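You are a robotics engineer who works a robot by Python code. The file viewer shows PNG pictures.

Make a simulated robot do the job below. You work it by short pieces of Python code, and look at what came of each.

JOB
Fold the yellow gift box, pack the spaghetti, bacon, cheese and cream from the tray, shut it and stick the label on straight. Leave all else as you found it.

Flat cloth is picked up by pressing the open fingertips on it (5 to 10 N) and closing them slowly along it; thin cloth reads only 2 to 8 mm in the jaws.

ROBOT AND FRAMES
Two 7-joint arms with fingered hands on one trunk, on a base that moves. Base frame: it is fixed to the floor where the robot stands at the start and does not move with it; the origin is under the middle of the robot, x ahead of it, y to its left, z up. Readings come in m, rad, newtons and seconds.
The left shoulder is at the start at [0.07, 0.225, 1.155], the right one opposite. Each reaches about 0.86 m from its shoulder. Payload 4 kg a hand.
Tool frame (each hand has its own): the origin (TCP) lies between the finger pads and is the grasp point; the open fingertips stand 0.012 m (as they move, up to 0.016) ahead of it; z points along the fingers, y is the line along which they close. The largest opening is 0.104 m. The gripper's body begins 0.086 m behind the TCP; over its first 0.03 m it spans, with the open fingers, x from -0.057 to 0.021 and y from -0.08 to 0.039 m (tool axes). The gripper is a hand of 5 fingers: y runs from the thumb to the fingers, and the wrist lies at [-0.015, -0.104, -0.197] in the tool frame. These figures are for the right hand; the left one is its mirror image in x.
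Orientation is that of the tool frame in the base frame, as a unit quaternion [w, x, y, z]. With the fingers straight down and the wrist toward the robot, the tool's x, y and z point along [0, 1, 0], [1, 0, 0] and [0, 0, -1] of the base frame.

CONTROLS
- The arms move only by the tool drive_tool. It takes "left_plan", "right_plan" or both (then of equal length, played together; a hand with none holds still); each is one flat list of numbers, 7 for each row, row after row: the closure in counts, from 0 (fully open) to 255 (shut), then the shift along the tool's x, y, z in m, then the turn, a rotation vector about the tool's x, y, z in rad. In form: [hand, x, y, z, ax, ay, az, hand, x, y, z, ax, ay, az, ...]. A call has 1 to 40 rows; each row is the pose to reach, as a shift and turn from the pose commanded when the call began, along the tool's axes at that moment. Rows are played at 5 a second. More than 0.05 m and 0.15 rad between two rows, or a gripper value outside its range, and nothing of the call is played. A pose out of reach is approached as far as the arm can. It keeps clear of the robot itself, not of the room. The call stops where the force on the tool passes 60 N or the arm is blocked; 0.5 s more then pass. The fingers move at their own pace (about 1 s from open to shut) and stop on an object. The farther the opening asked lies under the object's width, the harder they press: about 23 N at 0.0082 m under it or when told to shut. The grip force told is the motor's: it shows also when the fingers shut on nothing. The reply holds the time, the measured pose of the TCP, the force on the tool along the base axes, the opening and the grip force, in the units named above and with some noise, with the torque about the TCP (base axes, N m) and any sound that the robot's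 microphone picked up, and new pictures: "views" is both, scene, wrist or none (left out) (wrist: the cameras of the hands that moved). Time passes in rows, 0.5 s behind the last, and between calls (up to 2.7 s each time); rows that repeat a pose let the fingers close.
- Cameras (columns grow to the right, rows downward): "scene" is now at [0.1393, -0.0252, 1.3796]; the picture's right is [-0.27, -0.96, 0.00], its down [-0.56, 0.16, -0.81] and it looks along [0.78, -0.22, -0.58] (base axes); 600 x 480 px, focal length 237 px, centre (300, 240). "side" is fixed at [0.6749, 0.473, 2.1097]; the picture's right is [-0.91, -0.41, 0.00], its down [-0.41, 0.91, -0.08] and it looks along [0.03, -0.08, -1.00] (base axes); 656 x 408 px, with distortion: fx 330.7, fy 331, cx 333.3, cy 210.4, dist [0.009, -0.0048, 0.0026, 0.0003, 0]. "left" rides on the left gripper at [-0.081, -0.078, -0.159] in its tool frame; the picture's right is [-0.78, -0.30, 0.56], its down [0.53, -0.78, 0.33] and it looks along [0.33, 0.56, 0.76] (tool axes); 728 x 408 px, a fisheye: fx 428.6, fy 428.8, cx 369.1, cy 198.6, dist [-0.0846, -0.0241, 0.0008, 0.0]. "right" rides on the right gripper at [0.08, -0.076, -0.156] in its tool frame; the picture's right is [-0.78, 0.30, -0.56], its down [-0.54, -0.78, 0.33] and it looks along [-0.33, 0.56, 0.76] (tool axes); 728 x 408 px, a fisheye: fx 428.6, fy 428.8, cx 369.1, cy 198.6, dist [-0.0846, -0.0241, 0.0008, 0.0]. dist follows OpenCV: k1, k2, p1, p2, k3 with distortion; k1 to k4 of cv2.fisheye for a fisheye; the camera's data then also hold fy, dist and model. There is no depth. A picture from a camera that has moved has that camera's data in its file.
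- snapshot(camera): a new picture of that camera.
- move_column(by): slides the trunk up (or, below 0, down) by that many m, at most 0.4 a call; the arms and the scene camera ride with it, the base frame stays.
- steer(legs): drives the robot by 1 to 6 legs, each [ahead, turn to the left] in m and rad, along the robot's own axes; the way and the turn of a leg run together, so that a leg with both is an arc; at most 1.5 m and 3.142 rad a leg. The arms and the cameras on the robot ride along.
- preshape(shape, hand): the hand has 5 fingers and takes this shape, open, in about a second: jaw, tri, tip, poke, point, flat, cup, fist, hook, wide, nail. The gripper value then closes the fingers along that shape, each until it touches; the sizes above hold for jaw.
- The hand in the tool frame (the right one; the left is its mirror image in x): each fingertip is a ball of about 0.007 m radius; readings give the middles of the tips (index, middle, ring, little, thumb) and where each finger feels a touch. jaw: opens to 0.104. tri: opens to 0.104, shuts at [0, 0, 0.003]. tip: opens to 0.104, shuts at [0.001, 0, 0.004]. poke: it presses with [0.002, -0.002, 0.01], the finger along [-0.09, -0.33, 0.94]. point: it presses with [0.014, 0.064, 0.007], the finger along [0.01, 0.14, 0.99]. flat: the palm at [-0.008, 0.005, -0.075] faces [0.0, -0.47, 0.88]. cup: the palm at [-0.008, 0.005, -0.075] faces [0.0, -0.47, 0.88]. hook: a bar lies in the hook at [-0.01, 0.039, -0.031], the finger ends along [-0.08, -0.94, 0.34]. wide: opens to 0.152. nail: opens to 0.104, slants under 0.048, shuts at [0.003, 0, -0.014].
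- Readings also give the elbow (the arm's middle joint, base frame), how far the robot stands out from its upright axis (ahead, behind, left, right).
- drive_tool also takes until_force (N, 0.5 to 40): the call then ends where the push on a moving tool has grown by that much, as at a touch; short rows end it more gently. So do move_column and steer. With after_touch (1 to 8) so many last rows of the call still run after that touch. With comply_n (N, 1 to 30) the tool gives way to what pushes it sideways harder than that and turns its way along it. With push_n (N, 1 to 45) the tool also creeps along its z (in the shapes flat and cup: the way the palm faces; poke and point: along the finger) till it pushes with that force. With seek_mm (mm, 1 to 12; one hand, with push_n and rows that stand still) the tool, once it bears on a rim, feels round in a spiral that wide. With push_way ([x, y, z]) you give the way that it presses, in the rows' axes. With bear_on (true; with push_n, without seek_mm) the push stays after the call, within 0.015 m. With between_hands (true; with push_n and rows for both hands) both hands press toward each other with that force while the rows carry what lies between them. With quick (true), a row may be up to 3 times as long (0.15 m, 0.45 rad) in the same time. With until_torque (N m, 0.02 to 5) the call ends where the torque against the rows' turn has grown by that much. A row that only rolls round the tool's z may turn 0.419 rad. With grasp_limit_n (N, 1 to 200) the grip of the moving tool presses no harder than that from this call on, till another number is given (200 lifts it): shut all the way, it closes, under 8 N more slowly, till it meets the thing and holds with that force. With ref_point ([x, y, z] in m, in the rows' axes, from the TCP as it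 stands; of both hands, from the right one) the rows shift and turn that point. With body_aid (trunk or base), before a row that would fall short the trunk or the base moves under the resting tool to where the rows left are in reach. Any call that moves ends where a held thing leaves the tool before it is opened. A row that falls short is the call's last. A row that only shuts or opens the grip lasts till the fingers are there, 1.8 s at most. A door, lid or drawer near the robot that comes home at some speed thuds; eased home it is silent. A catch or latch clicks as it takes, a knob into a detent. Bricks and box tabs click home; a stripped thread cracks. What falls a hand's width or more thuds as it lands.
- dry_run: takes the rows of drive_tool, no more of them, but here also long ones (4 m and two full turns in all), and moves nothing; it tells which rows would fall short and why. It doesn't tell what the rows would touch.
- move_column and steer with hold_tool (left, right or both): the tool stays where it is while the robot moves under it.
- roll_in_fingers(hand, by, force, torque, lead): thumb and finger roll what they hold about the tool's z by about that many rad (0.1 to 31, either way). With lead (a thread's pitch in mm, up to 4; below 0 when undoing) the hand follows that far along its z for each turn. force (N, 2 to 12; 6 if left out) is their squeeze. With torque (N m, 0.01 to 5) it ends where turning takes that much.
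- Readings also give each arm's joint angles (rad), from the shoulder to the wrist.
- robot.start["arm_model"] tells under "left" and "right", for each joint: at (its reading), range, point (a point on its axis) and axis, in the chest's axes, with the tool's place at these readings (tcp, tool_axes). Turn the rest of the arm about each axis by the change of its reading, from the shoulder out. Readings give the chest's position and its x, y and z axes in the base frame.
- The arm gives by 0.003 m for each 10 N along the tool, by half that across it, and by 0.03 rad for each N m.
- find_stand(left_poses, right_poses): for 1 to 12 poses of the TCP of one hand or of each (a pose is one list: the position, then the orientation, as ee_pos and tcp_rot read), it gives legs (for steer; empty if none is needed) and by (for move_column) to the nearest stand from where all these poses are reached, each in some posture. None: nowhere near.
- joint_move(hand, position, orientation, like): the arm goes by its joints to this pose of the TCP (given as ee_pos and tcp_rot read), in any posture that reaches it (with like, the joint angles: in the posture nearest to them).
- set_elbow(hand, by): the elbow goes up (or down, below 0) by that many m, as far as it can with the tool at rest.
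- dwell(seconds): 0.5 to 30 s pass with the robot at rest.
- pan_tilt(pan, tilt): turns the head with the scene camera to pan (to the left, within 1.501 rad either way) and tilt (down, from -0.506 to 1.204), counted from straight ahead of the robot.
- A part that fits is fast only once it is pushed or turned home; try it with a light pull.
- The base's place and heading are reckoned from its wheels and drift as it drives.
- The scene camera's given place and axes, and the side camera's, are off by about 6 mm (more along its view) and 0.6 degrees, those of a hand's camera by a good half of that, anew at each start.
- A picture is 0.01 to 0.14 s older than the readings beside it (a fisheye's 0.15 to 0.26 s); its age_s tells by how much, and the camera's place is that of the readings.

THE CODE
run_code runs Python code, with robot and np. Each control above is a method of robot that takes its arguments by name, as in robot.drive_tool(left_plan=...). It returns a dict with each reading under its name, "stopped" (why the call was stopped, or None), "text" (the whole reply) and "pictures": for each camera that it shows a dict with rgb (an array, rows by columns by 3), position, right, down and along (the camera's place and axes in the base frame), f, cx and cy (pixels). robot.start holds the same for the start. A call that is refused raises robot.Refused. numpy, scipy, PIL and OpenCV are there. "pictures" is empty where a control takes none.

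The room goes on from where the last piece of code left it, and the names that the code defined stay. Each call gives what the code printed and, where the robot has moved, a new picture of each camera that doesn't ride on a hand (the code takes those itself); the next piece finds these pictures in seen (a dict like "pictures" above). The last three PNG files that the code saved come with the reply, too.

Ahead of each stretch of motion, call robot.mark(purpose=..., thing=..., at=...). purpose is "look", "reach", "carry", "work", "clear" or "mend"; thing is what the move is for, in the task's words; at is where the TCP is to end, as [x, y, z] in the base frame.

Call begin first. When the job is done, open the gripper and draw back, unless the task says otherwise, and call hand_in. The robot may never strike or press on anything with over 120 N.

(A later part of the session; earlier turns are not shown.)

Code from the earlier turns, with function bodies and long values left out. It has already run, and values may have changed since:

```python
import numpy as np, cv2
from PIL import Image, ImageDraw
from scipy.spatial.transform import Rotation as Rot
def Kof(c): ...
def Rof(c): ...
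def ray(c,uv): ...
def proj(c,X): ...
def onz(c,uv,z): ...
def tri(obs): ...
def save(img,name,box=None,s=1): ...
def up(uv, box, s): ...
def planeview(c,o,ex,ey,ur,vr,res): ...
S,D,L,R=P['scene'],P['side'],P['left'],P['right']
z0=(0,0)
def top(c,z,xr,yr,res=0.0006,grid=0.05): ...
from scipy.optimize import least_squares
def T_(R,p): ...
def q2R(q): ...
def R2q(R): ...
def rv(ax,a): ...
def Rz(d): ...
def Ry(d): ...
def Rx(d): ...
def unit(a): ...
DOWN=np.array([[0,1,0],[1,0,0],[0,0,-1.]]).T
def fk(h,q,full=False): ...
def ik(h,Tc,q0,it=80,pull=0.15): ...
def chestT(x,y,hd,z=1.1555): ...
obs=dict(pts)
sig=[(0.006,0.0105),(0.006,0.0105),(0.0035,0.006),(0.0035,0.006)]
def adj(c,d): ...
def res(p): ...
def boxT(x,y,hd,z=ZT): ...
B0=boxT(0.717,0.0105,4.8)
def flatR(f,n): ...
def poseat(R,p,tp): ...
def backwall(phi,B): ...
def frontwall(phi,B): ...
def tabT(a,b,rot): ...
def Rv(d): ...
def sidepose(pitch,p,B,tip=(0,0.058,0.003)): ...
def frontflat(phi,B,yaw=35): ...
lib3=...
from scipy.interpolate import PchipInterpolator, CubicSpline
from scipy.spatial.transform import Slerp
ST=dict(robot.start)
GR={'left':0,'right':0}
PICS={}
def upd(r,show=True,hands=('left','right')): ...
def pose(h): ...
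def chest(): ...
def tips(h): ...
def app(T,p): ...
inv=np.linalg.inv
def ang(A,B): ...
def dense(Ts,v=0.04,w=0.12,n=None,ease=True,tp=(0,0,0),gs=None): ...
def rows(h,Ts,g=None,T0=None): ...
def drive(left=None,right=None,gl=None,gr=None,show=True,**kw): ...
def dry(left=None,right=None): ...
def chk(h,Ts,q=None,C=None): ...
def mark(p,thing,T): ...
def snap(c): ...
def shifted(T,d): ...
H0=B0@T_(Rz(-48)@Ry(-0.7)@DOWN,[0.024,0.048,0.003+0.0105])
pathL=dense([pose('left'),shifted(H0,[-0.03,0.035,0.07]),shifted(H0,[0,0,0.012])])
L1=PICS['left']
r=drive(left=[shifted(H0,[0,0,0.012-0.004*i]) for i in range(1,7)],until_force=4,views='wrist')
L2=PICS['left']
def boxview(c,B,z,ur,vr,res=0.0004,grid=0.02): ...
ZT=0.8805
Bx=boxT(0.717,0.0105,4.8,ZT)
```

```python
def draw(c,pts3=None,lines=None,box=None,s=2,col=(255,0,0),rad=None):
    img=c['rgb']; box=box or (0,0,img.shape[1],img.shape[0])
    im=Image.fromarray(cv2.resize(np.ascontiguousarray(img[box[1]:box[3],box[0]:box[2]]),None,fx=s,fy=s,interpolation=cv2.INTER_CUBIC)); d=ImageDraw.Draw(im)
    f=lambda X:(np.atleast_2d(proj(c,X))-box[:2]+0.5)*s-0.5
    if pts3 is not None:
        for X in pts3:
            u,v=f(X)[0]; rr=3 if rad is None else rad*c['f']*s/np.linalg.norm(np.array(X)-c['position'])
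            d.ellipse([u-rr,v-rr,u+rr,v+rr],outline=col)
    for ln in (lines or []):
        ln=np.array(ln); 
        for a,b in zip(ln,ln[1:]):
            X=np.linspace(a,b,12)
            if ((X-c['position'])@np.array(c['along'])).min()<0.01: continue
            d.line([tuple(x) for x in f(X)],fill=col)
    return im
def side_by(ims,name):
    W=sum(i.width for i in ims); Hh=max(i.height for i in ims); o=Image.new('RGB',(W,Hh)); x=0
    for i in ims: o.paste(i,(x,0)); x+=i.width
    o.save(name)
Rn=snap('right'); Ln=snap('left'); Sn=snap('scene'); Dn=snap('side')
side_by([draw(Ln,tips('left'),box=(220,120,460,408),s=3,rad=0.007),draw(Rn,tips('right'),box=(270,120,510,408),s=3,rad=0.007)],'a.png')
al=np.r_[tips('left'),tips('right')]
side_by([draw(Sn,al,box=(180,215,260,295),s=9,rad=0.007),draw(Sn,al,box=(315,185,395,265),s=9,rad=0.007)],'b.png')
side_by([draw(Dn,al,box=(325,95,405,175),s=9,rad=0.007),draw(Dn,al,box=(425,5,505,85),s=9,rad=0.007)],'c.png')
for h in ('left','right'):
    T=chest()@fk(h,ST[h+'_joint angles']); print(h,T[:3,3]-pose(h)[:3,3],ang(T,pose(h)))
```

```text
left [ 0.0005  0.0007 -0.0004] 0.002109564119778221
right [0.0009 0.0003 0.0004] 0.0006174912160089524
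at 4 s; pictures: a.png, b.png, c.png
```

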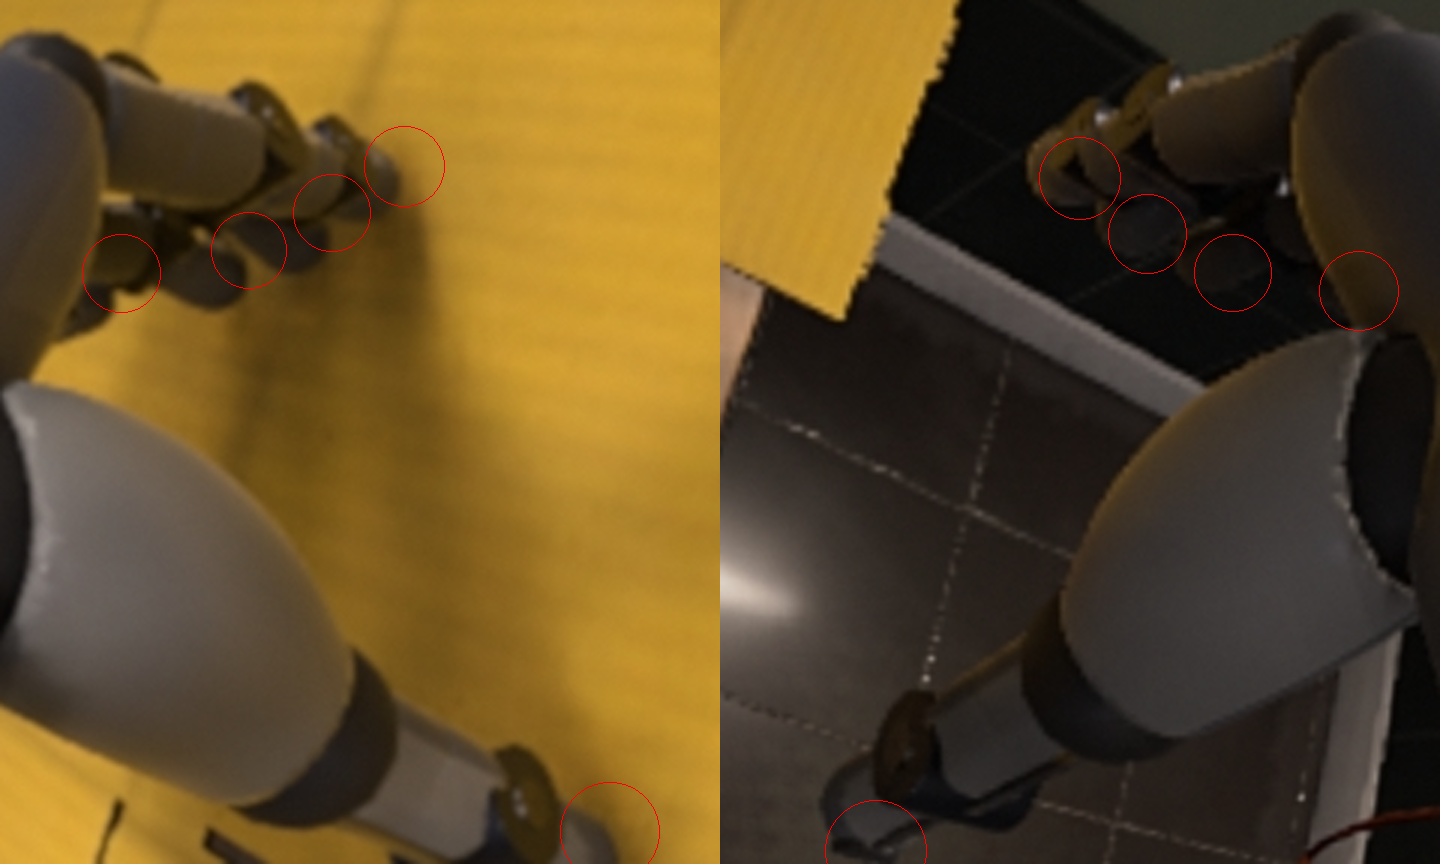

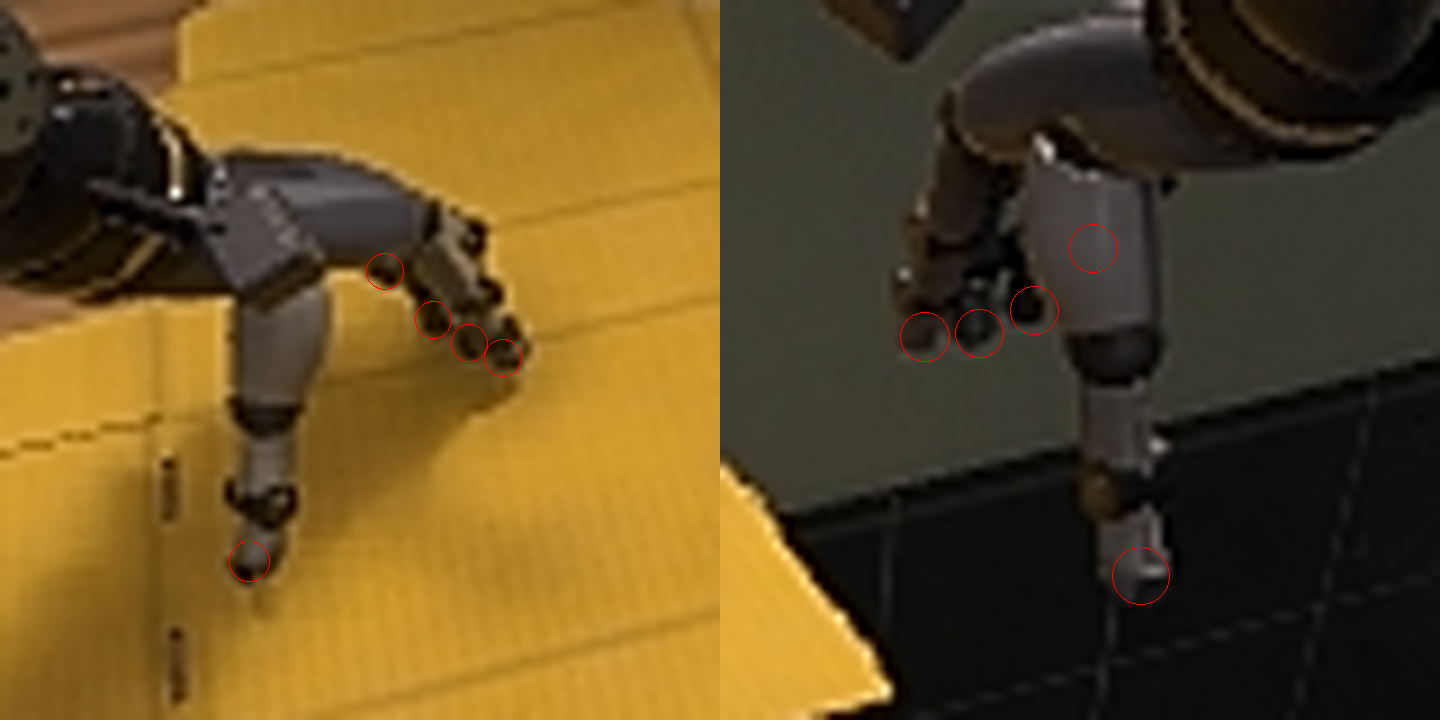

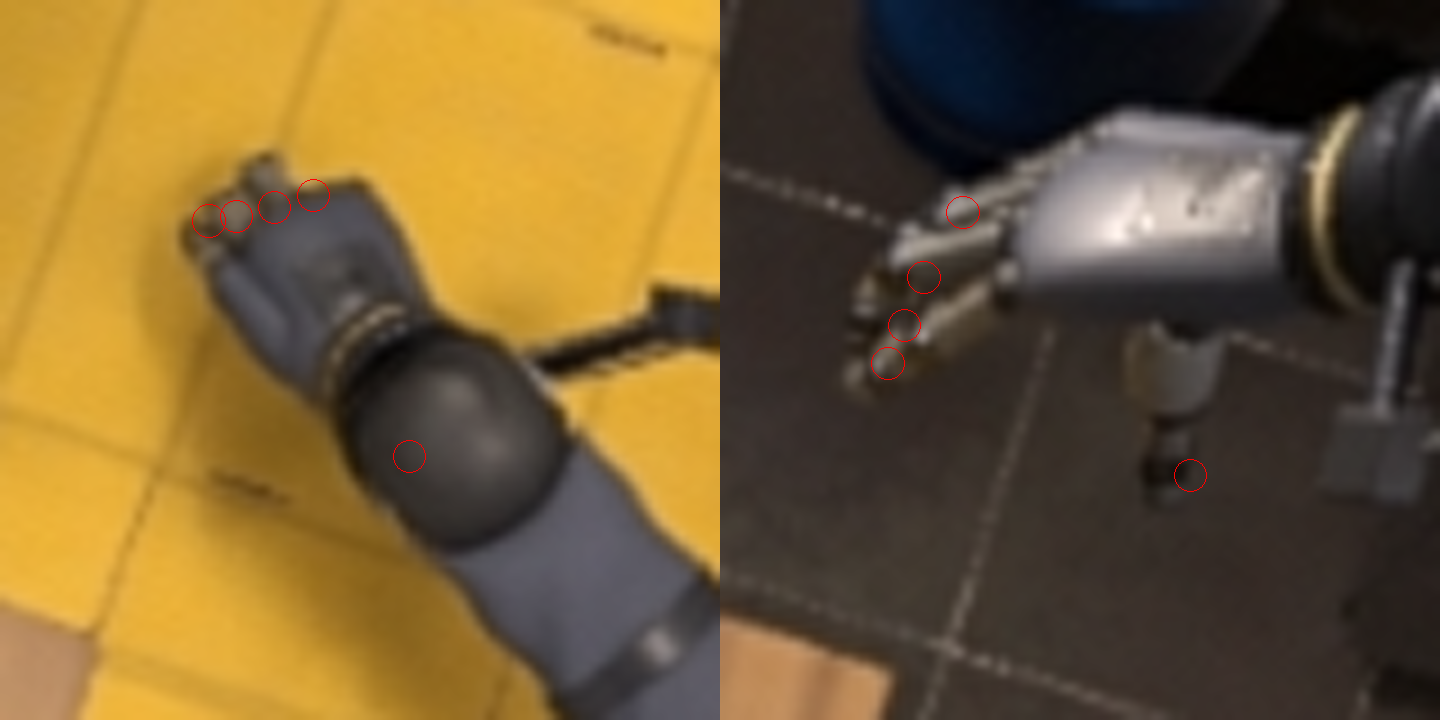

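```python
def adjc(c,d):
    R0=Rof(c); c2=dict(c); Rr=R0@Rot.from_rotvec(d[3:]).as_matrix()
    c2['position']=np.array(c['position'])+R0@d[:3]; c2['right'],c2['down'],c2['along']=Rr.T; return c2
nm={id(S):'scene',id(D):'side',id(L):'left',id(R):'right',id(L2):'left',id(Ln):'left',id(Rn):'right',id(Sn):'scene',id(Dn):'side'}
obs2={k:list(v) for k,v in obs.items()}
for k,uv in dict(slotRF=(884,28),slotRN=(1149,15),floorFR=(783,31),floorNR=(1278,13),floorFL=(519,777)).items(): obs2[k].append((L2,up(uv,z0,2)))
tl,tr=tips('left'),tips('right')
known=[(Ln,tl[i],up(uv,(220,120),3),2.5) for i,uv in ((0,(366,180)),(1,(292,233)),(2,(205,270)),(4,(575,850)))]
known+=[(Rn,tr[i],up(uv,(270,120),3),2.5) for i,uv in ((0,(346,170)),(1,(418,228)),(2,(496,264)),(4,(142,815)))]
known+=[(Sn,tl[i],up(uv,(180,215),9),0.7) for i,uv in ((0,(507,350)),(1,(471,342)),(2,(432,318)),(3,(386,268)),(4,(252,563)))]
known+=[(Sn,tr[i],up(uv,(315,185),9),0.7) for i,uv in ((0,(204,330)),(1,(258,327)),(2,(312,303)),(4,(415,565)))]
known+=[(Dn,tr[i],up(uv,(425,5),9),1.0) for i,uv in ((0,(142,378)),(4,(440,483)))]
CN=['scene','side','left','right']
names=list(obs2); X0=np.array([tri(obs2[n])[0] for n in names])
def res(p,zs):
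    d={k:p[6*i:6*i+6] for i,k in enumerate(CN)}; zb=p[24]; X=p[25:].reshape(-1,3); r=[]
    cache={}
    def g(c):
        if id(c) not in cache: cache[id(c)]=adjc(c,d[nm[id(c)]])
        return cache[id(c)]
    for j,n in enumerate(names):
        for c,uv in obs2[n]: r+=list((proj(g(c),X[j])-uv)/(0.5 if nm[id(c)] in('scene','side') else 1.2))
        r.append((X[j,2]-zb+(0.003 if n=='tableNR' else 0))/0.0015)
    for c,Xk,uv,s in known: r+=list((proj(g(c),Xk)-uv)/s)
    for i in range(4): r+=list(p[6*i:6*i+3]/sig[i][0]/[1,1,1.5])+list(p[6*i+3:6*i+6]/sig[i][1])
    r.append((zb-0.884)/zs)
    return np.array(r)
for zs in (0.05,0.001):
    o=least_squares(res,np.r_[np.zeros(24),0.88,X0.ravel()],loss='soft_l1',args=(zs,))
    print(o.x[:24].reshape(4,6),'z',o.x[24],'cost',o.cost)
for n,x in zip(names,o.x[25:].reshape(-1,3)): print(n,x)
CAL={k:o.x[6*i:6*i+6] for i,k in enumerate(CN)}
XB=dict(zip(names,o.x[25:].reshape(-1,3)))
```

```text
[[ 0.0004 -0.0011 -0.0035 -0.0047 -0.0005  0.0055]
 [ 0.0009  0.0016 -0.0032  0.0055  0.001   0.0083]
 [ 0.0034 -0.0029  0.0034  0.0012  0.0138 -0.0002]
 [ 0.0022  0.0014 -0.0101  0.0003 -0.0028  0.003 ]] z 0.8815159371570992 cost 33.1749905209346
[[ 0.0009 -0.0011 -0.0031 -0.0044 -0.0014  0.0059]
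 [ 0.0012  0.0008 -0.0008  0.0053  0.0022  0.0078]
 [ 0.0034 -0.0033  0.0019  0.0004  0.0141 -0.0002]
 [ 0.0023  0.0013 -0.0109  0.0005 -0.0038  0.003 ]] z 0.8834185870620433 cost 33.805744822493885
floorNL [0.6198 0.1245 0.8821]
floorFL [0.7834 0.1381 0.8837]
floorNR [ 0.6376 -0.1233  0.8831]
floorFR [ 0.8036 -0.1092  0.8835]
innerL_N [0.6129 0.2851 0.8839]
innerL_F [0.7634 0.2968 0.8838]
innerR_N [ 0.6579 -0.2835  0.8835]
innerR_F [ 0.8083 -0.2722  0.8835]
tableNR [ 0.5347 -0.2683  0.8804]
earNL_tip [0.5535 0.1931 0.8838]
earFL_tip [0.8383 0.2158 0.8831]
earNR_tip [ 0.5857 -0.2028  0.8833]
earFR_tip [ 0.8695 -0.1805  0.8822]
slotLN [0.6595 0.1222 0.8831]
slotLF [0.7452 0.1294 0.8833]
slotRN [ 0.6775 -0.115   0.8839]
slotRF [ 0.7636 -0.1082  0.8832]
at 4 s; pictures: none, as the robot has not moved
```

```python
def cal(name,c=None): return adjc(PICS[name] if c is None else c,CAL[name])
def csnap(name): return cal(name,snap(name))
ZT=0.8805
B0=boxT(0.7115,0.0071,4.65,ZT)
a=boxview(cal('left',L),B0,0.003,(-0.18,0.26),(0.0,0.32)); b=boxview(cal('right',R),B0,0.003,(-0.18,0.26),(-0.32,0.0))
side_by([a,b],'a.png')
boxview(cal('side',D),B0,0.003,(-0.22,0.46),(-0.32,0.64),0.0006).save('b.png')
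```

```text
at 4 s; pictures: a.png, b.png
```

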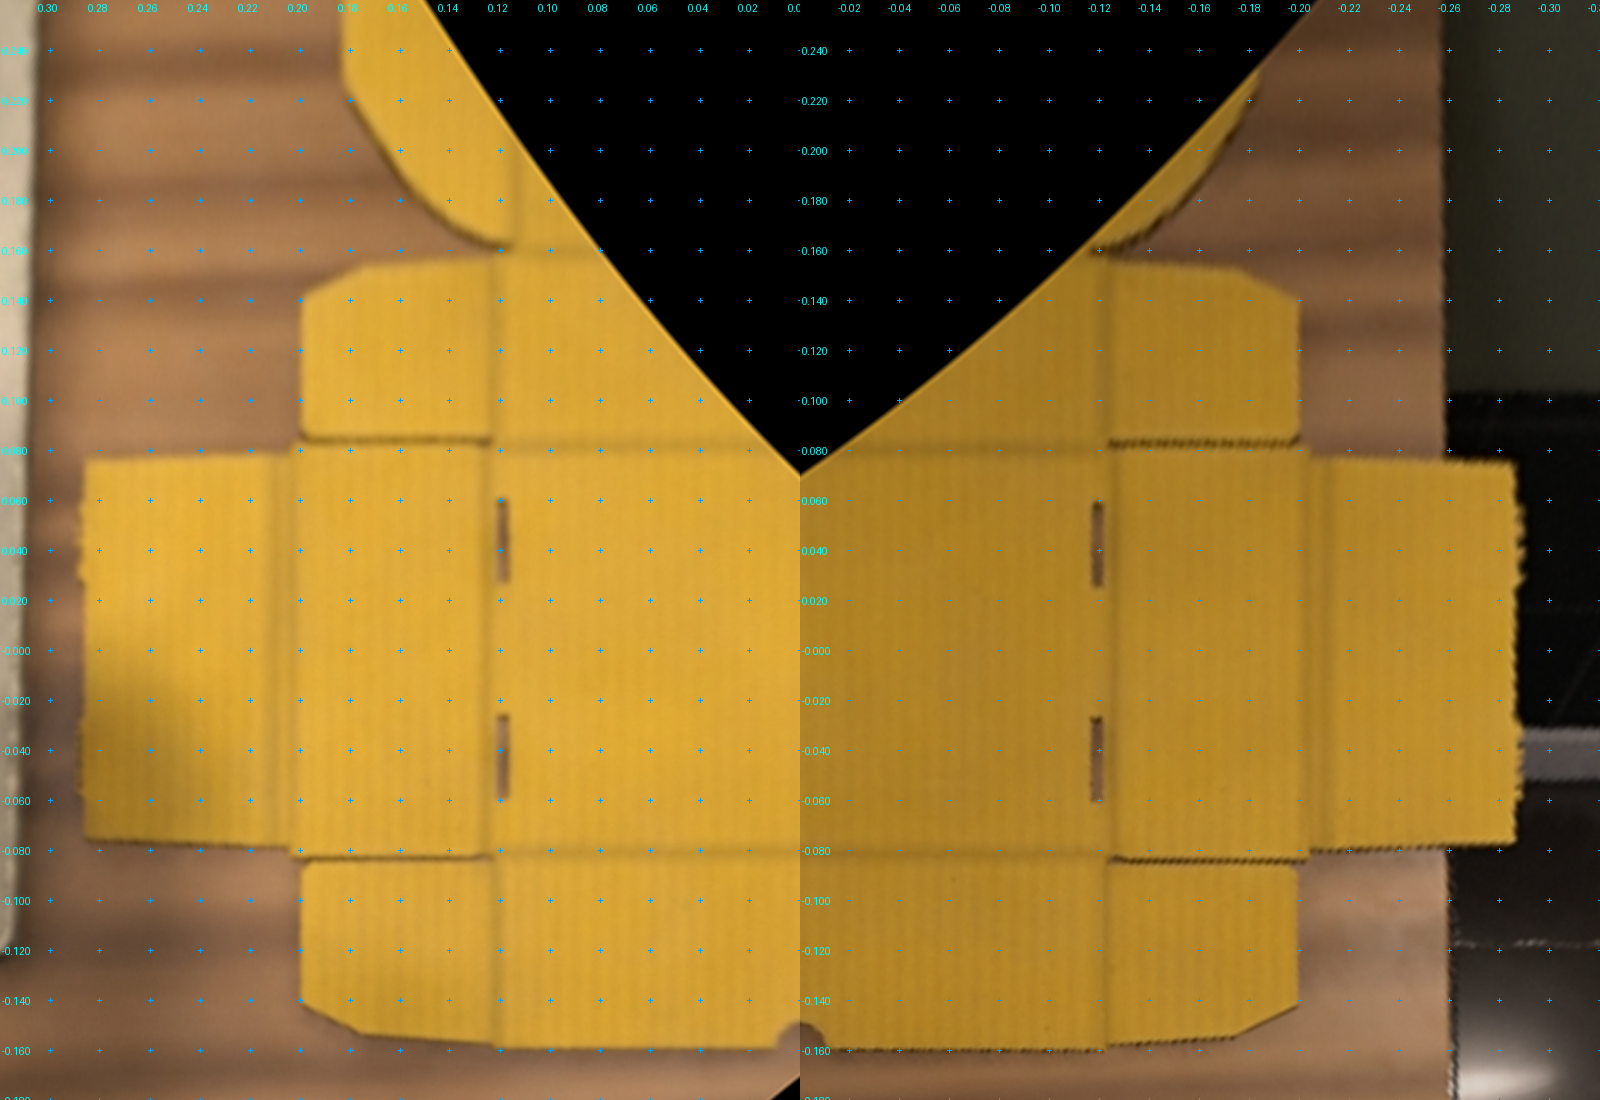

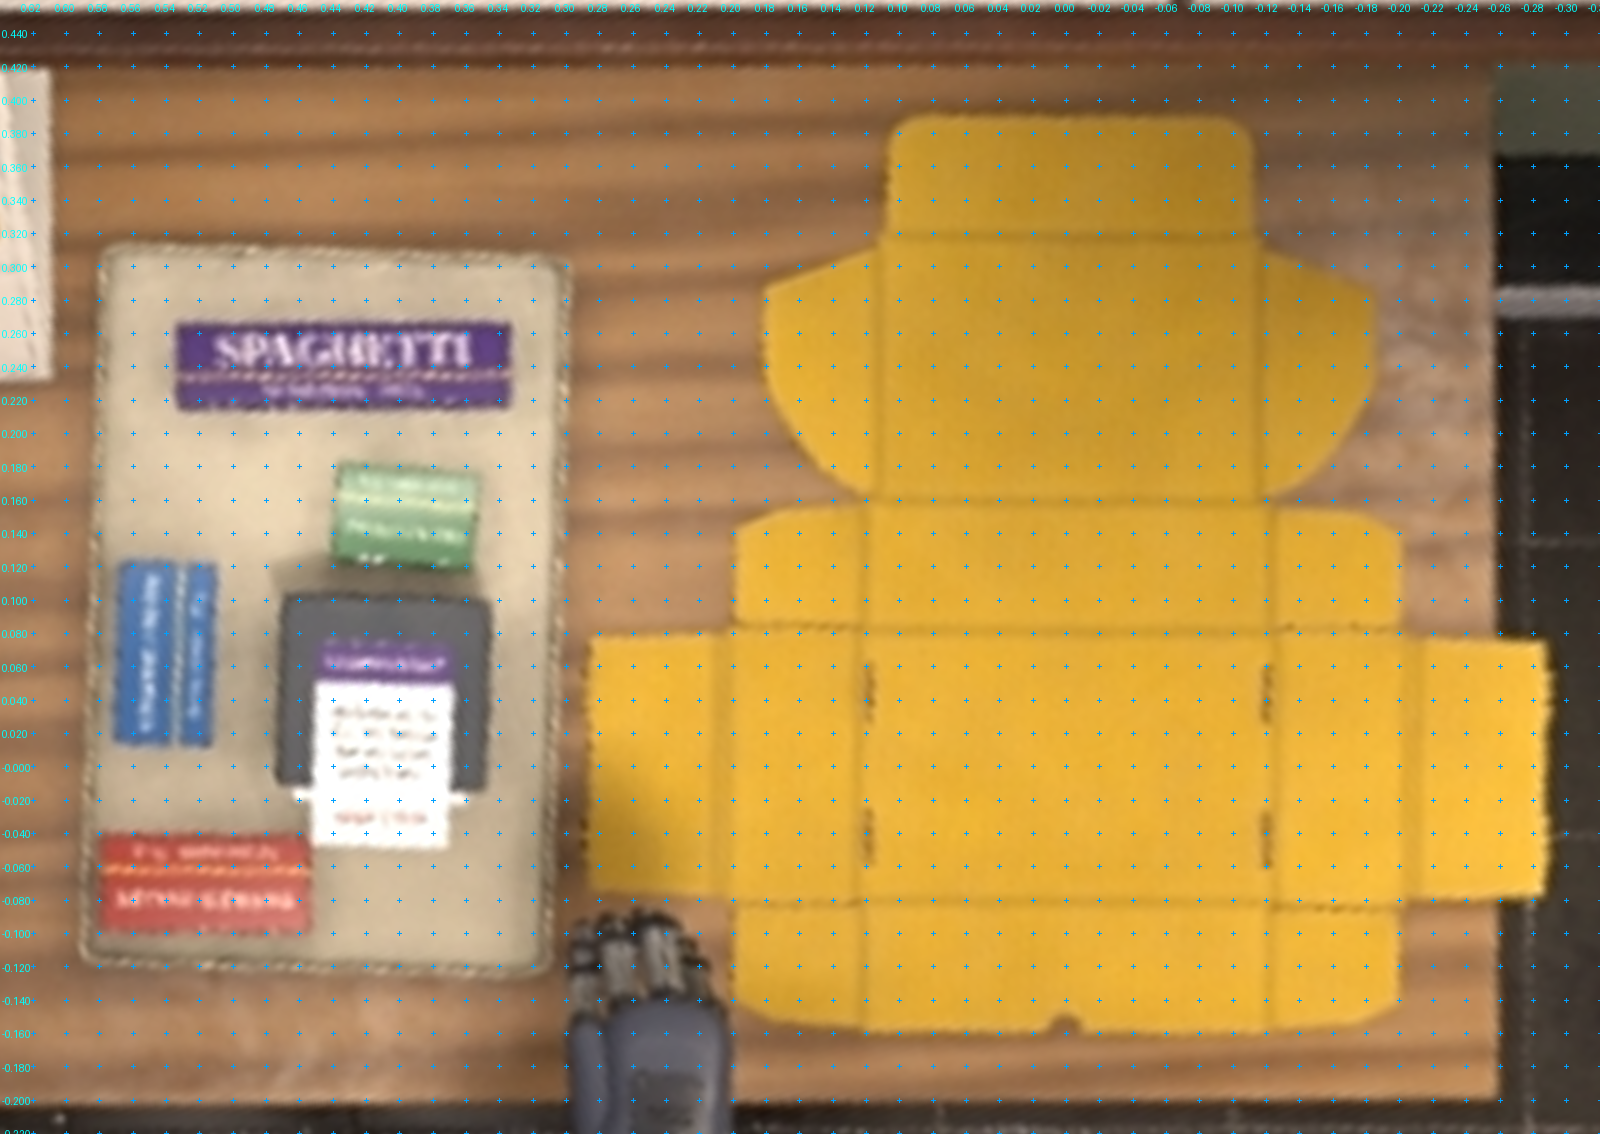

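```python
lib4=r'''
HW,HL,HH=0.081,0.1255,0.079
def hinge(p,ax,deg):
    R=rv(ax,np.radians(deg)); p=np.array(p,float); return T_(R,p-R@p)
ZH=0.002
def panels(A):
    g=lambda k:A.get(k,0); z=ZH; out={}
    def P3(l): return np.array([[a,b,z] for a,b in l+[l[0]]])
    I=np.eye(4)
    out['floor']=(I,P3([(HW,HL),(HW,-HL),(-HW,-HL),(-HW,HL)]))
    for nmw,su in (('F',-1),('B',1)):
        Tw=hinge([su*HW,0,z],[0,-su,0],g(nmw))
        out[nmw]=(Tw,P3([(su*HW,.1225),(su*.16,.1225),(su*.16,-.1225),(su*HW,-.1225)]))
        for nms,sv in (('L',1),('R',-1)):
            Te=Tw@hinge([0,sv*.1225,z],[sv,0,0],g('e'+nmw+nms))
            out['e'+nmw+nms]=(Te,P3([(su*.084,sv*.1225),(su*.084,sv*.199),(su*.141,sv*.199),(su*.1535,sv*.175),(su*.157,sv*.1225)]))
    Tl=out['B'][0]@hinge([.16,0,z],[0,-1,0],g('lid'))
    out['lid']=(Tl,P3([(.16,.114),(.318,.114),(.318,-.114),(.16,-.114)]))
    out['tuck']=(Tl@hinge([.318,0,z],[0,-1,0],g('tuck')),P3([(.318,.111),(.372,.109),(.385,.103),(.39,.09),(.39,-.09),(.385,-.103),(.372,-.109),(.318,-.111)]))
    for nms,sv in (('L',1),('R',-1)):
        out['d'+nms]=(Tl@hinge([0,sv*.114,z],[sv,0,0],g('d'+nms)),P3([(.162,sv*.114),(.167,sv*.133),(.187,sv*.156),(.228,sv*.181),(.26,sv*.184),(.287,sv*.183),(.311,sv*.114)]))
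        To=hinge([0,sv*HL,z],[sv,0,0],g('o'+nms))
        out['o'+nms]=(To,P3([(.083,sv*HL),(.083,sv*.2035),(-.083,sv*.2035),(-.083,sv*HL)]))
        Ti=To@hinge([0,sv*.2035,z],[sv,0,0],g('i'+nms)/2)@hinge([0,sv*.2115,z],[sv,0,0],g('i'+nms)/2)
        out['i'+nms]=(Ti,P3([(.079,sv*.2115),(.076,sv*.286),(-.076,sv*.286),(-.079,sv*.2115)]))
    return out
def wire(B,A,only=None): return [app(B@T,p) for k,(T,p) in panels(A).items() if only is None or k in only]
CMD={h:pose(h) for h in ('left','right')}
def drive(left=None,right=None,gl=None,gr=None,show=True,**kw):
    a={}; pl={'left':left,'right':right}; gg={'left':gl,'right':gr}
    for h in pl:
        if pl[h] is not None: a[h+'_plan']=rows(h,pl[h],gg[h],CMD[h])
    r=robot.drive_tool(**a,**kw)
    upd(r,show,[h for h in pl if pl[h] is not None])
    for h in pl:
        if pl[h] is None: continue
        GR[h]=a[h+'_plan'][-7]; M=pose(h); tgt=pl[h][-1]
        if r['stopped'] or 'push_n' in kw or 'comply_n' in kw:
            CMD[h]=M
        else:
            CMD[h]=tgt
            e=M[:3,3]-tgt[:3,3]
            if show: print('  err',h,e,round(ang(M,tgt),3))
            if np.linalg.norm(e)>0.012 or ang(M,tgt)>0.08: print('  !! far from the command; resync'); CMD[h]=M
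    return r
def dry(left=None,right=None):
    a={}
    if left is not None: a['left_plan']=rows('left',left,None,CMD['left'])
    if right is not None: a['right_plan']=rows('right',right,None,CMD['right'])
    r=robot.dry_run(**a); print('dry:',r['text']); return r
def sync(*hs):
    for h in hs or ('left','right'): CMD[h]=pose(h)
'''
open('lib4.py','w').write(lib4); exec(lib4)
dvec=B0[:3,:3]@[-0.095,-0.04,0]
Bf=shifted(B0,dvec)
T1=shifted(CMD['left'],dvec)
pth=[CMD['left']]*2+dense([CMD['left'],T1],v=0.02)
mark('work','yellow gift box: slide the blank to the table edge',T1)
r=drive(left=pth,push_n=10,bear_on=True,views='both')
print(r['text'])
side_by([draw(cal('scene'),lines=wire(Bf,{}),box=(100,190,380,400),s=3),draw(csnap('side'),lines=wire(Bf,{}),box=(260,30,480,230),s=3)],'a.png')
draw(cal('left'),lines=wire(Bf,{})).save('b.png')
```

```text
t 6.5 stopped: None
  left [0.6501 0.0124 0.8922] F [2.5, 3.6, 10.6] M [-0.09, -0.22, 0.08] gap 0.0978 gf 0.0 q [ 0.98  0.22 -0.78  1.33  0.82 -1.27 -0.03]
  > left_still pressing with: 10
  > left_touch: [-, [0.009, 0.0626, 0.0113], -, -, [-0.0016, -0.0606, 0.0067]]
  > left joints allow a turn about the tool's z of: [1.047, -1.92]
time: 6.5
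left_ee_pos: [0.6501, 0.0124, 0.8922]
left_tcp_rot: [0.013, 0.917, 0.399, 0.009]
left_ft_force: [2.5, 3.6, 10.6]
left_still pressing with: 10
left_torque: [-0.09, -0.22, 0.08]
left_finger_gap: 0.0978
left_grasp_force: 0.0
left_shape: jaw
left_fingertips: [[-0.0063, 0.0577, 0.0035], [0.0109, 0.0595, 0.0042], [0.0279, 0.0606, 0.0001], [0.0429, 0.0574, -0.0195], [-0.0021, -0.0593, 0.0015]]
left_touch: [-, [0.009, 0.0626, 0.0113], -, -, [-0.0016, -0.0606, 0.0067]]
left_joint angles: [0.984, 0.215, -0.782, 1.33, 0.817, -1.267, -0.026]
left_elbow: [0.3506, 0.2819, 0.9847]
right_ee_pos: [0.5522, -0.2603, 1.07]
right_tcp_rot: [0.0, 0.707, 0.707, 0.0]
right_ft_force: [-0.1, -0.4, 0.3]
right_torque: [-0.03, -0.01, -0.03]
right_finger_gap: 0.1034
right_grasp_force: 0.0
right_shape: jaw
right_fingertips: [[0.0056, 0.0578, 0.0025], [-0.0114, 0.0579, 0.0041], [-0.0285, 0.0589, -0.0001], [-0.0431, 0.0569, -0.019], [0.0, -0.0593, 0.0018]]
right_joint angles: [1.311, 0.941, -0.864, 1.932, -2.054, 1.656, -2.356]
right_elbow: [0.2733, -0.4814, 1.1131]
left joints allow a turn about the tool's z of: [1.047, -1.92]
trunk travel left (down, up): [-0.649, 0.291]
robot x, y, heading: [-0.0028, -0.0017, 0.003]
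stands out: [0.73, 0.27, 0.361, 0.562]
chest position: [-0.0011, 0.0013, 1.1552]
chest axes: [[1.0, 0.0001, 0.0007], [-0.0001, 1.0, -0.0004], [-0.0007, 0.0004, 1.0]]
head pan, tilt: [-0.276, 0.62]
at 7 s; pictures: scene, side, a.png, b.png
```

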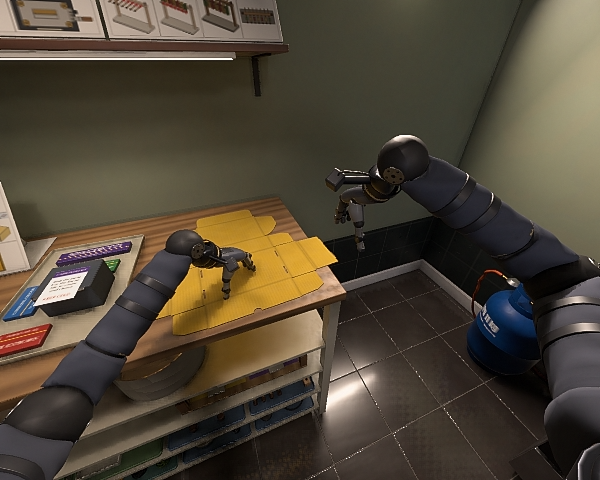

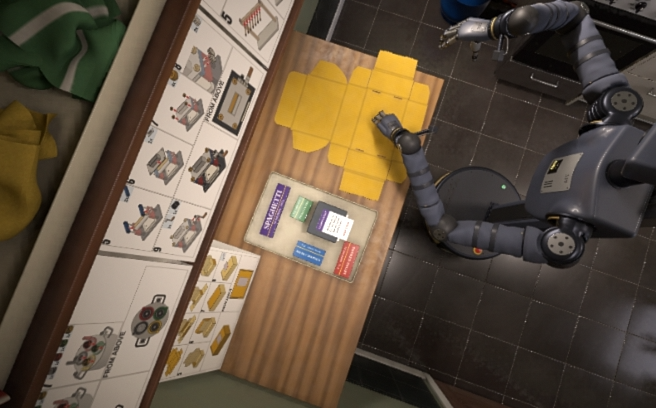

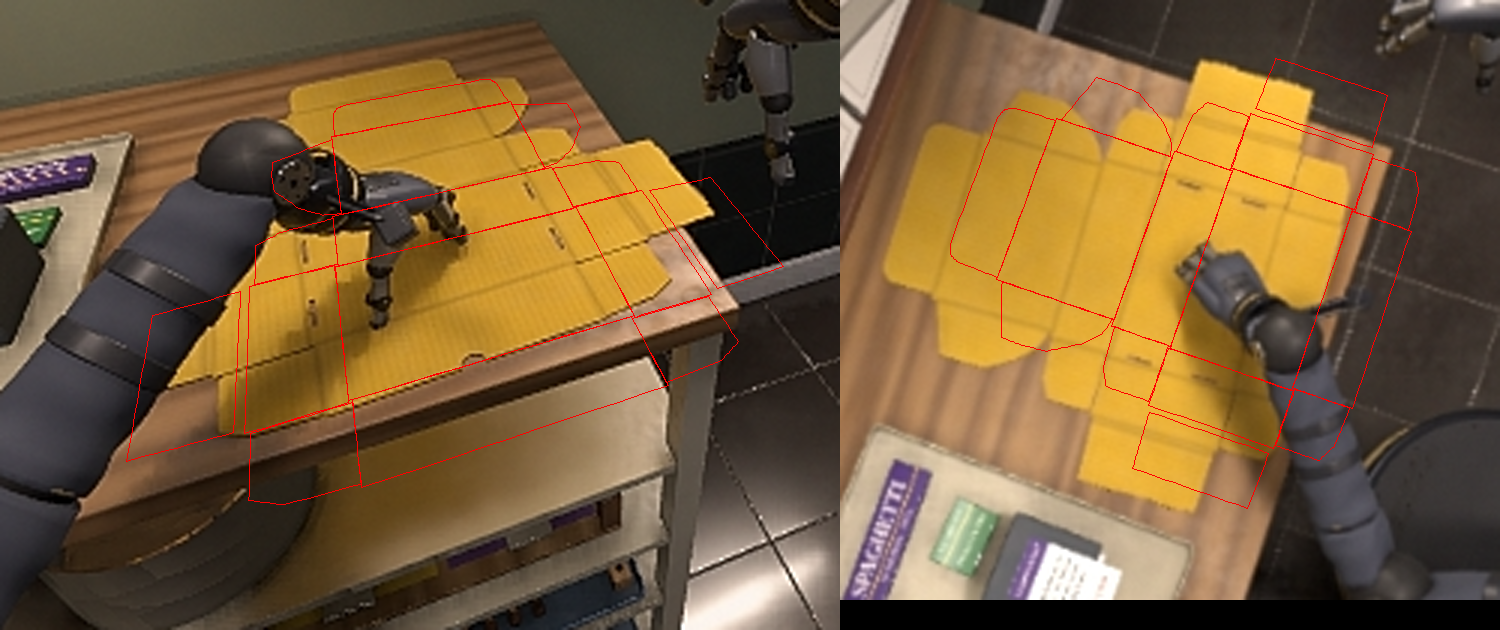

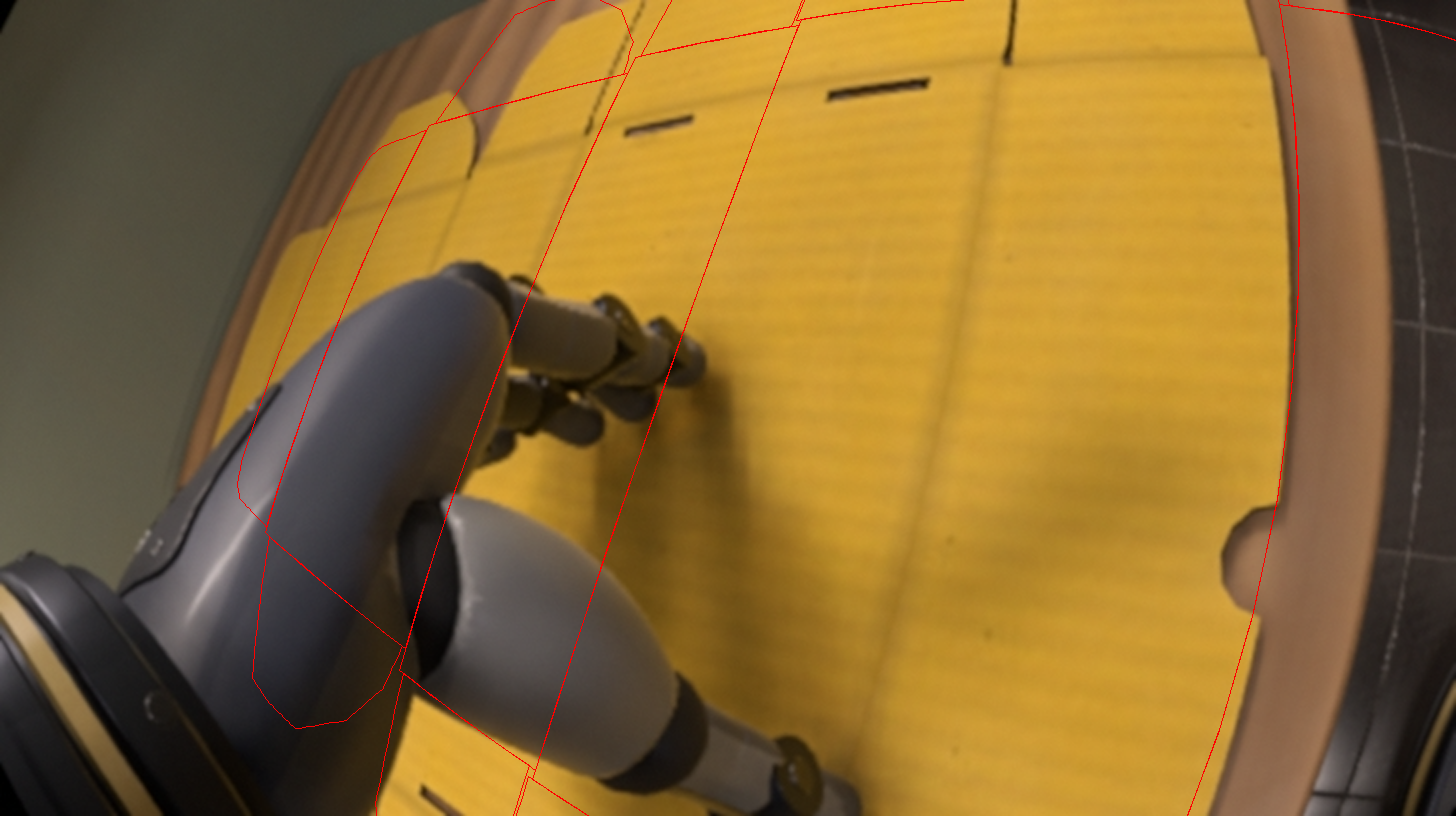

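```python
def hd(B): return np.degrees(np.arctan2(B[1,0],B[0,0]))
def fitbox(ob,B):
    f=lambda p:np.concatenate([proj(c,app(boxT(p[0],p[1],p[2],ZT),X))-uv for c,X,uv in ob])
    o=least_squares(f,[B[0,3],B[1,3],hd(B)],x_scale=[0.001,0.001,0.3]); print('box',o.x,'res',o.fun.round(1))
    return boxT(*o.x,ZT)
c=cal('left'); zt=0.003
Bc=fitbox([(c,(0.043,-0.119,zt),up((659,126),z0,2)),(c,(-0.043,-0.119,zt),up((878,89),z0,2)),(c,(-0.083,-0.1245,zt),up((1008,64),z0,2)),(c,(0.083,-0.1245,zt),up((588,133),z0,2)),(c,(-0.149,0,zt),up((1221,560),z0,2))],B0)
print(app(inv(B0),Bc[:3,3]))
print(app(inv(Bc),tips('left')))
side_by([draw(cal('scene'),lines=wire(Bc,{}),box=(100,190,380,400),s=3),draw(cal('side'),lines=wire(Bc,{}),box=(260,30,480,230),s=3)],'a.png')
```

```text
box [ 0.6943 -0.0013  7.7831] res [-0.3  0.  -0.3  0.8 -0.2 -0.5 -0.4 -1.2  0.5  0.2]
[-0.0178 -0.0069  0.    ]
[[-0.0102 -0.0292  0.01  ]
 [ 0.0042 -0.0197  0.0094]
 [ 0.018  -0.0097  0.0137]
 [ 0.0271  0.0026  0.0332]
 [-0.081   0.0641  0.0083]]
at 7 s; pictures: a.png
```

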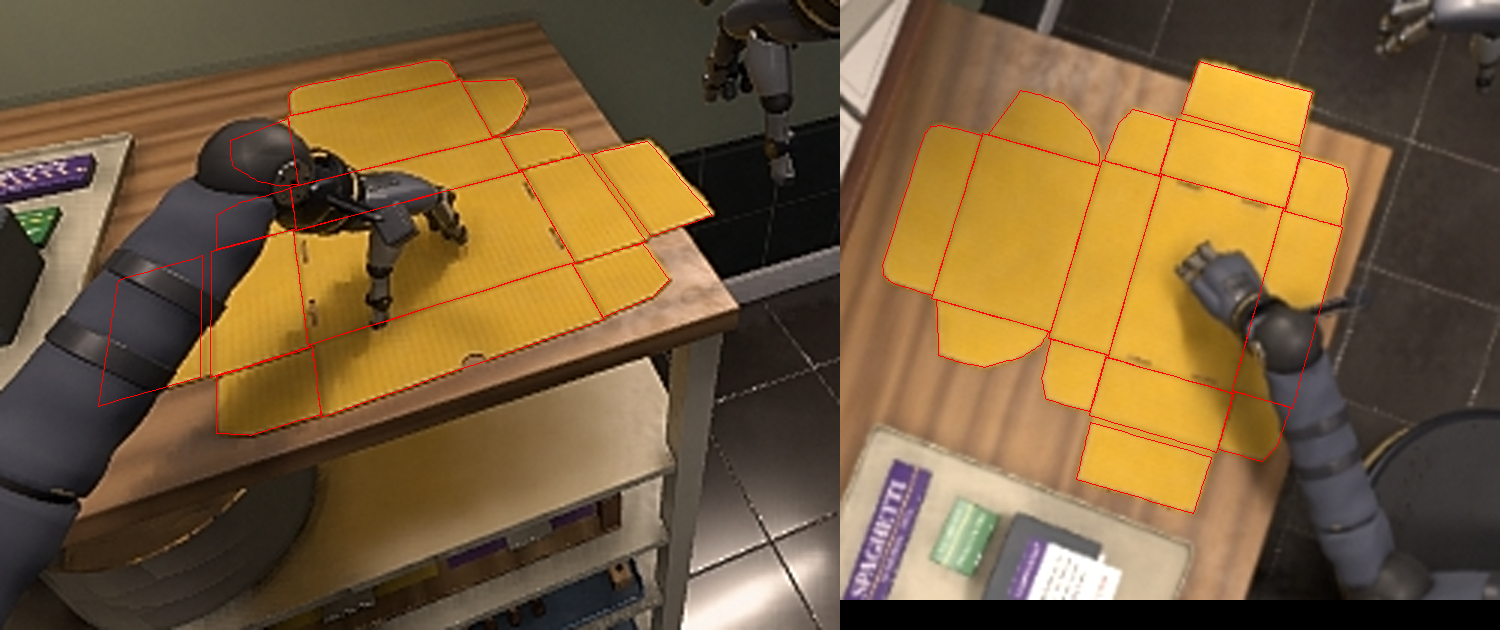

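```python
Hw=Bc@T_(Rz(-62)@DOWN,[0.018,0.015,0.003+0.011+0.008])
pth=dense([CMD['left'],shifted(CMD['left'],[0.003,0,0.012]),Hw],v=0.03)
chk('left',pth+[shifted(Hw,[0,0,-0.025])])
mark('mend','floor of the yellow gift box: new hold with the finger pads',shifted(Hw,[0,0,-0.024]))
r=drive(left=pth)
r=upd(robot.preshape(shape='wide',hand='left'),hands=('left',)); GR['left']=0
print(ST['left_fingertips']); print(app(inv(Bc),tips('left')))
draw(csnap('left'),tips('left'),rad=0.007).save('a.png')
draw(csnap('scene'),tips('left'),box=(170,210,290,320),s=8,rad=0.007).save('b.png')
```

```text
margins 0.62 0.61 0.58 0.52 0.49 0.49 q [ 1.2   0.09 -0.87  0.76  1.14 -1.13 -0.51]
t 8.1 stopped: None
  left [0.7053 0.0155 0.8949] F [-0.4, -0.6, 0.4] M [-0.02, -0.02, -0.03] gap 0.1037 gf 0.1 q [ 1.18  0.06 -0.74  0.79  1.04 -1.23 -0.52]
  > left_touch: [-, [0.015, 0.0611, 0.0115], -, -, -]
  > left joints allow a turn about the tool's z of: [0.349, -1.745]
  err left [-0.0048 -0.0005 -0.0076] 0.02
t 9.0 stopped: None
  left [0.7058 0.0154 0.8947] F [0.0, 0.3, 0.4] M [0.02, 0.03, -0.03] gap 0.1494 gf 0.1 q [ 1.19  0.06 -0.74  0.79  1.03 -1.23 -0.52]
[[-0.0062, 0.0794, -0.0123], [0.0117, 0.0797, -0.0096], [0.0281, 0.0787, -0.0135], [0.0455, 0.0745, -0.0333], [0.001, -0.0837, -0.0143]]
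[[ 0.045  -0.0584  0.0257]
 [ 0.061  -0.0504  0.0228]
 [ 0.0751 -0.0419  0.0265]
 [ 0.089  -0.0302  0.0461]
 [-0.0238  0.0896  0.0294]]
at 9 s; pictures: scene, side, a.png, b.png
```

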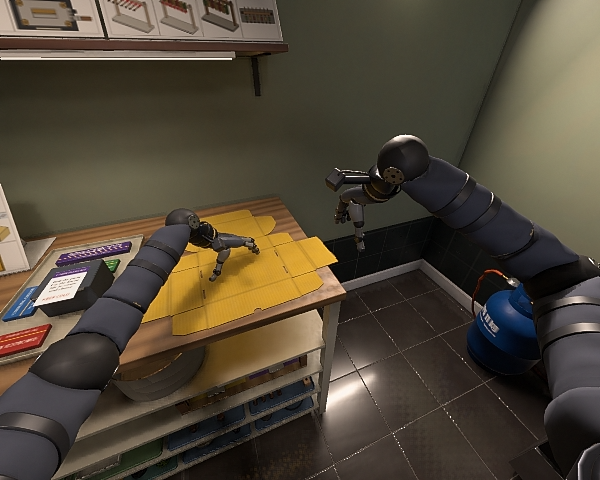

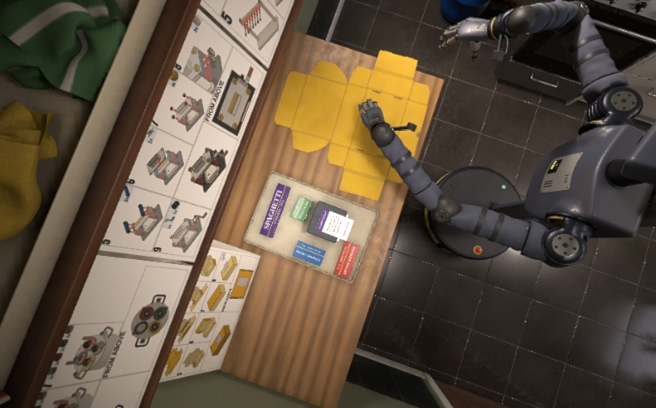

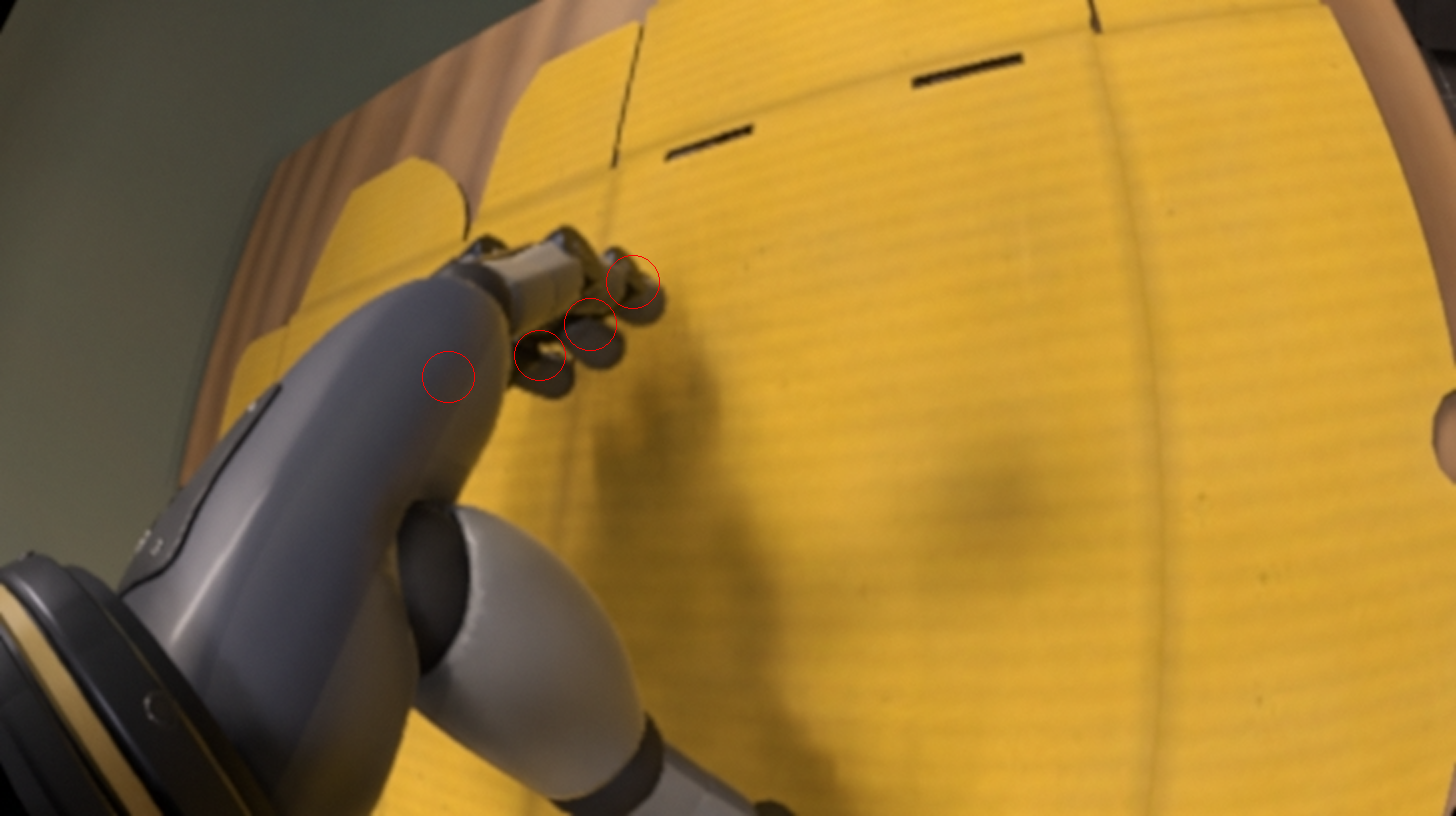

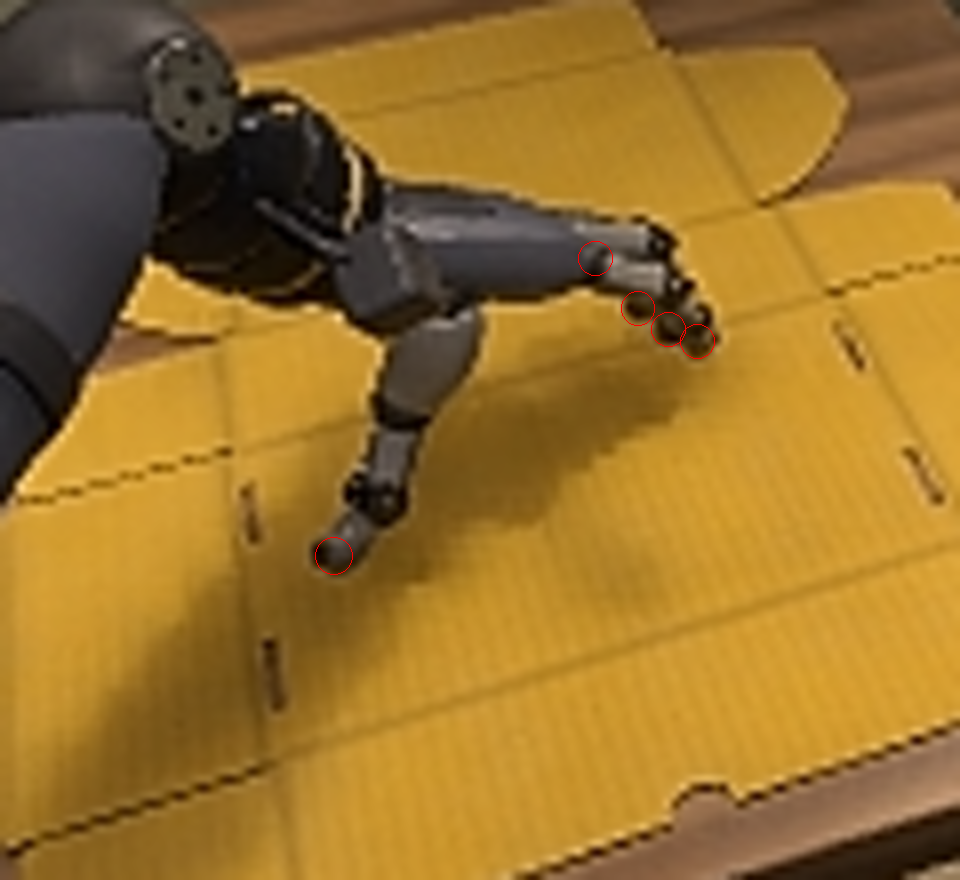

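```python
sync('left')
Hw2=Bc@T_(Rz(-62)@Ry(-1.5)@DOWN,[0.018,0.015,0.003+0.007-0.012])
mark('reach','floor of the yellow gift box',Hw2)
pth=dense([CMD['left'],shifted(Hw2,[0,0,0.002])],v=0.008,ease=False)
pth=pth+[pth[-1]]*4
r=drive(left=pth,push_n=10,bear_on=True)
print(ST['left_fingertips']); print(app(inv(Bc),tips('left')))
```

```text
t 10.7 stopped: None
  left [0.7118 0.0159 0.874 ] F [-1.4, 1.2, 10.4] M [0.27, 0.16, 0.14] gap 0.1519 gf 0.1 q [ 1.14  0.07 -0.74  0.78  1.02 -1.15 -0.54]
  > left_mean force: [-0.72, 0.71, 8.78]
  > left_still pressing with: 10
  > left_touch: [-, [0.0086, 0.088, -0.0074], -, -, [-0.002, -0.0836, -0.0101]]
  > right_mean force: [0.03, 0.19, -0.05]
  > left joints allow a turn about the tool's z of: [0.349, -1.745]
[[-0.0058, 0.0817, -0.0144], [0.0108, 0.0845, -0.0148], [0.0288, 0.0836, -0.017], [0.0447, 0.077, -0.037], [-0.0004, -0.0838, -0.0155]]
[[ 0.053  -0.0599  0.0096]
 [ 0.0689 -0.0545  0.0101]
 [ 0.0843 -0.0451  0.0124]
 [ 0.0949 -0.0315  0.0324]
 [-0.0205  0.0885  0.0072]]
at 11 s; pictures: scene, side
```

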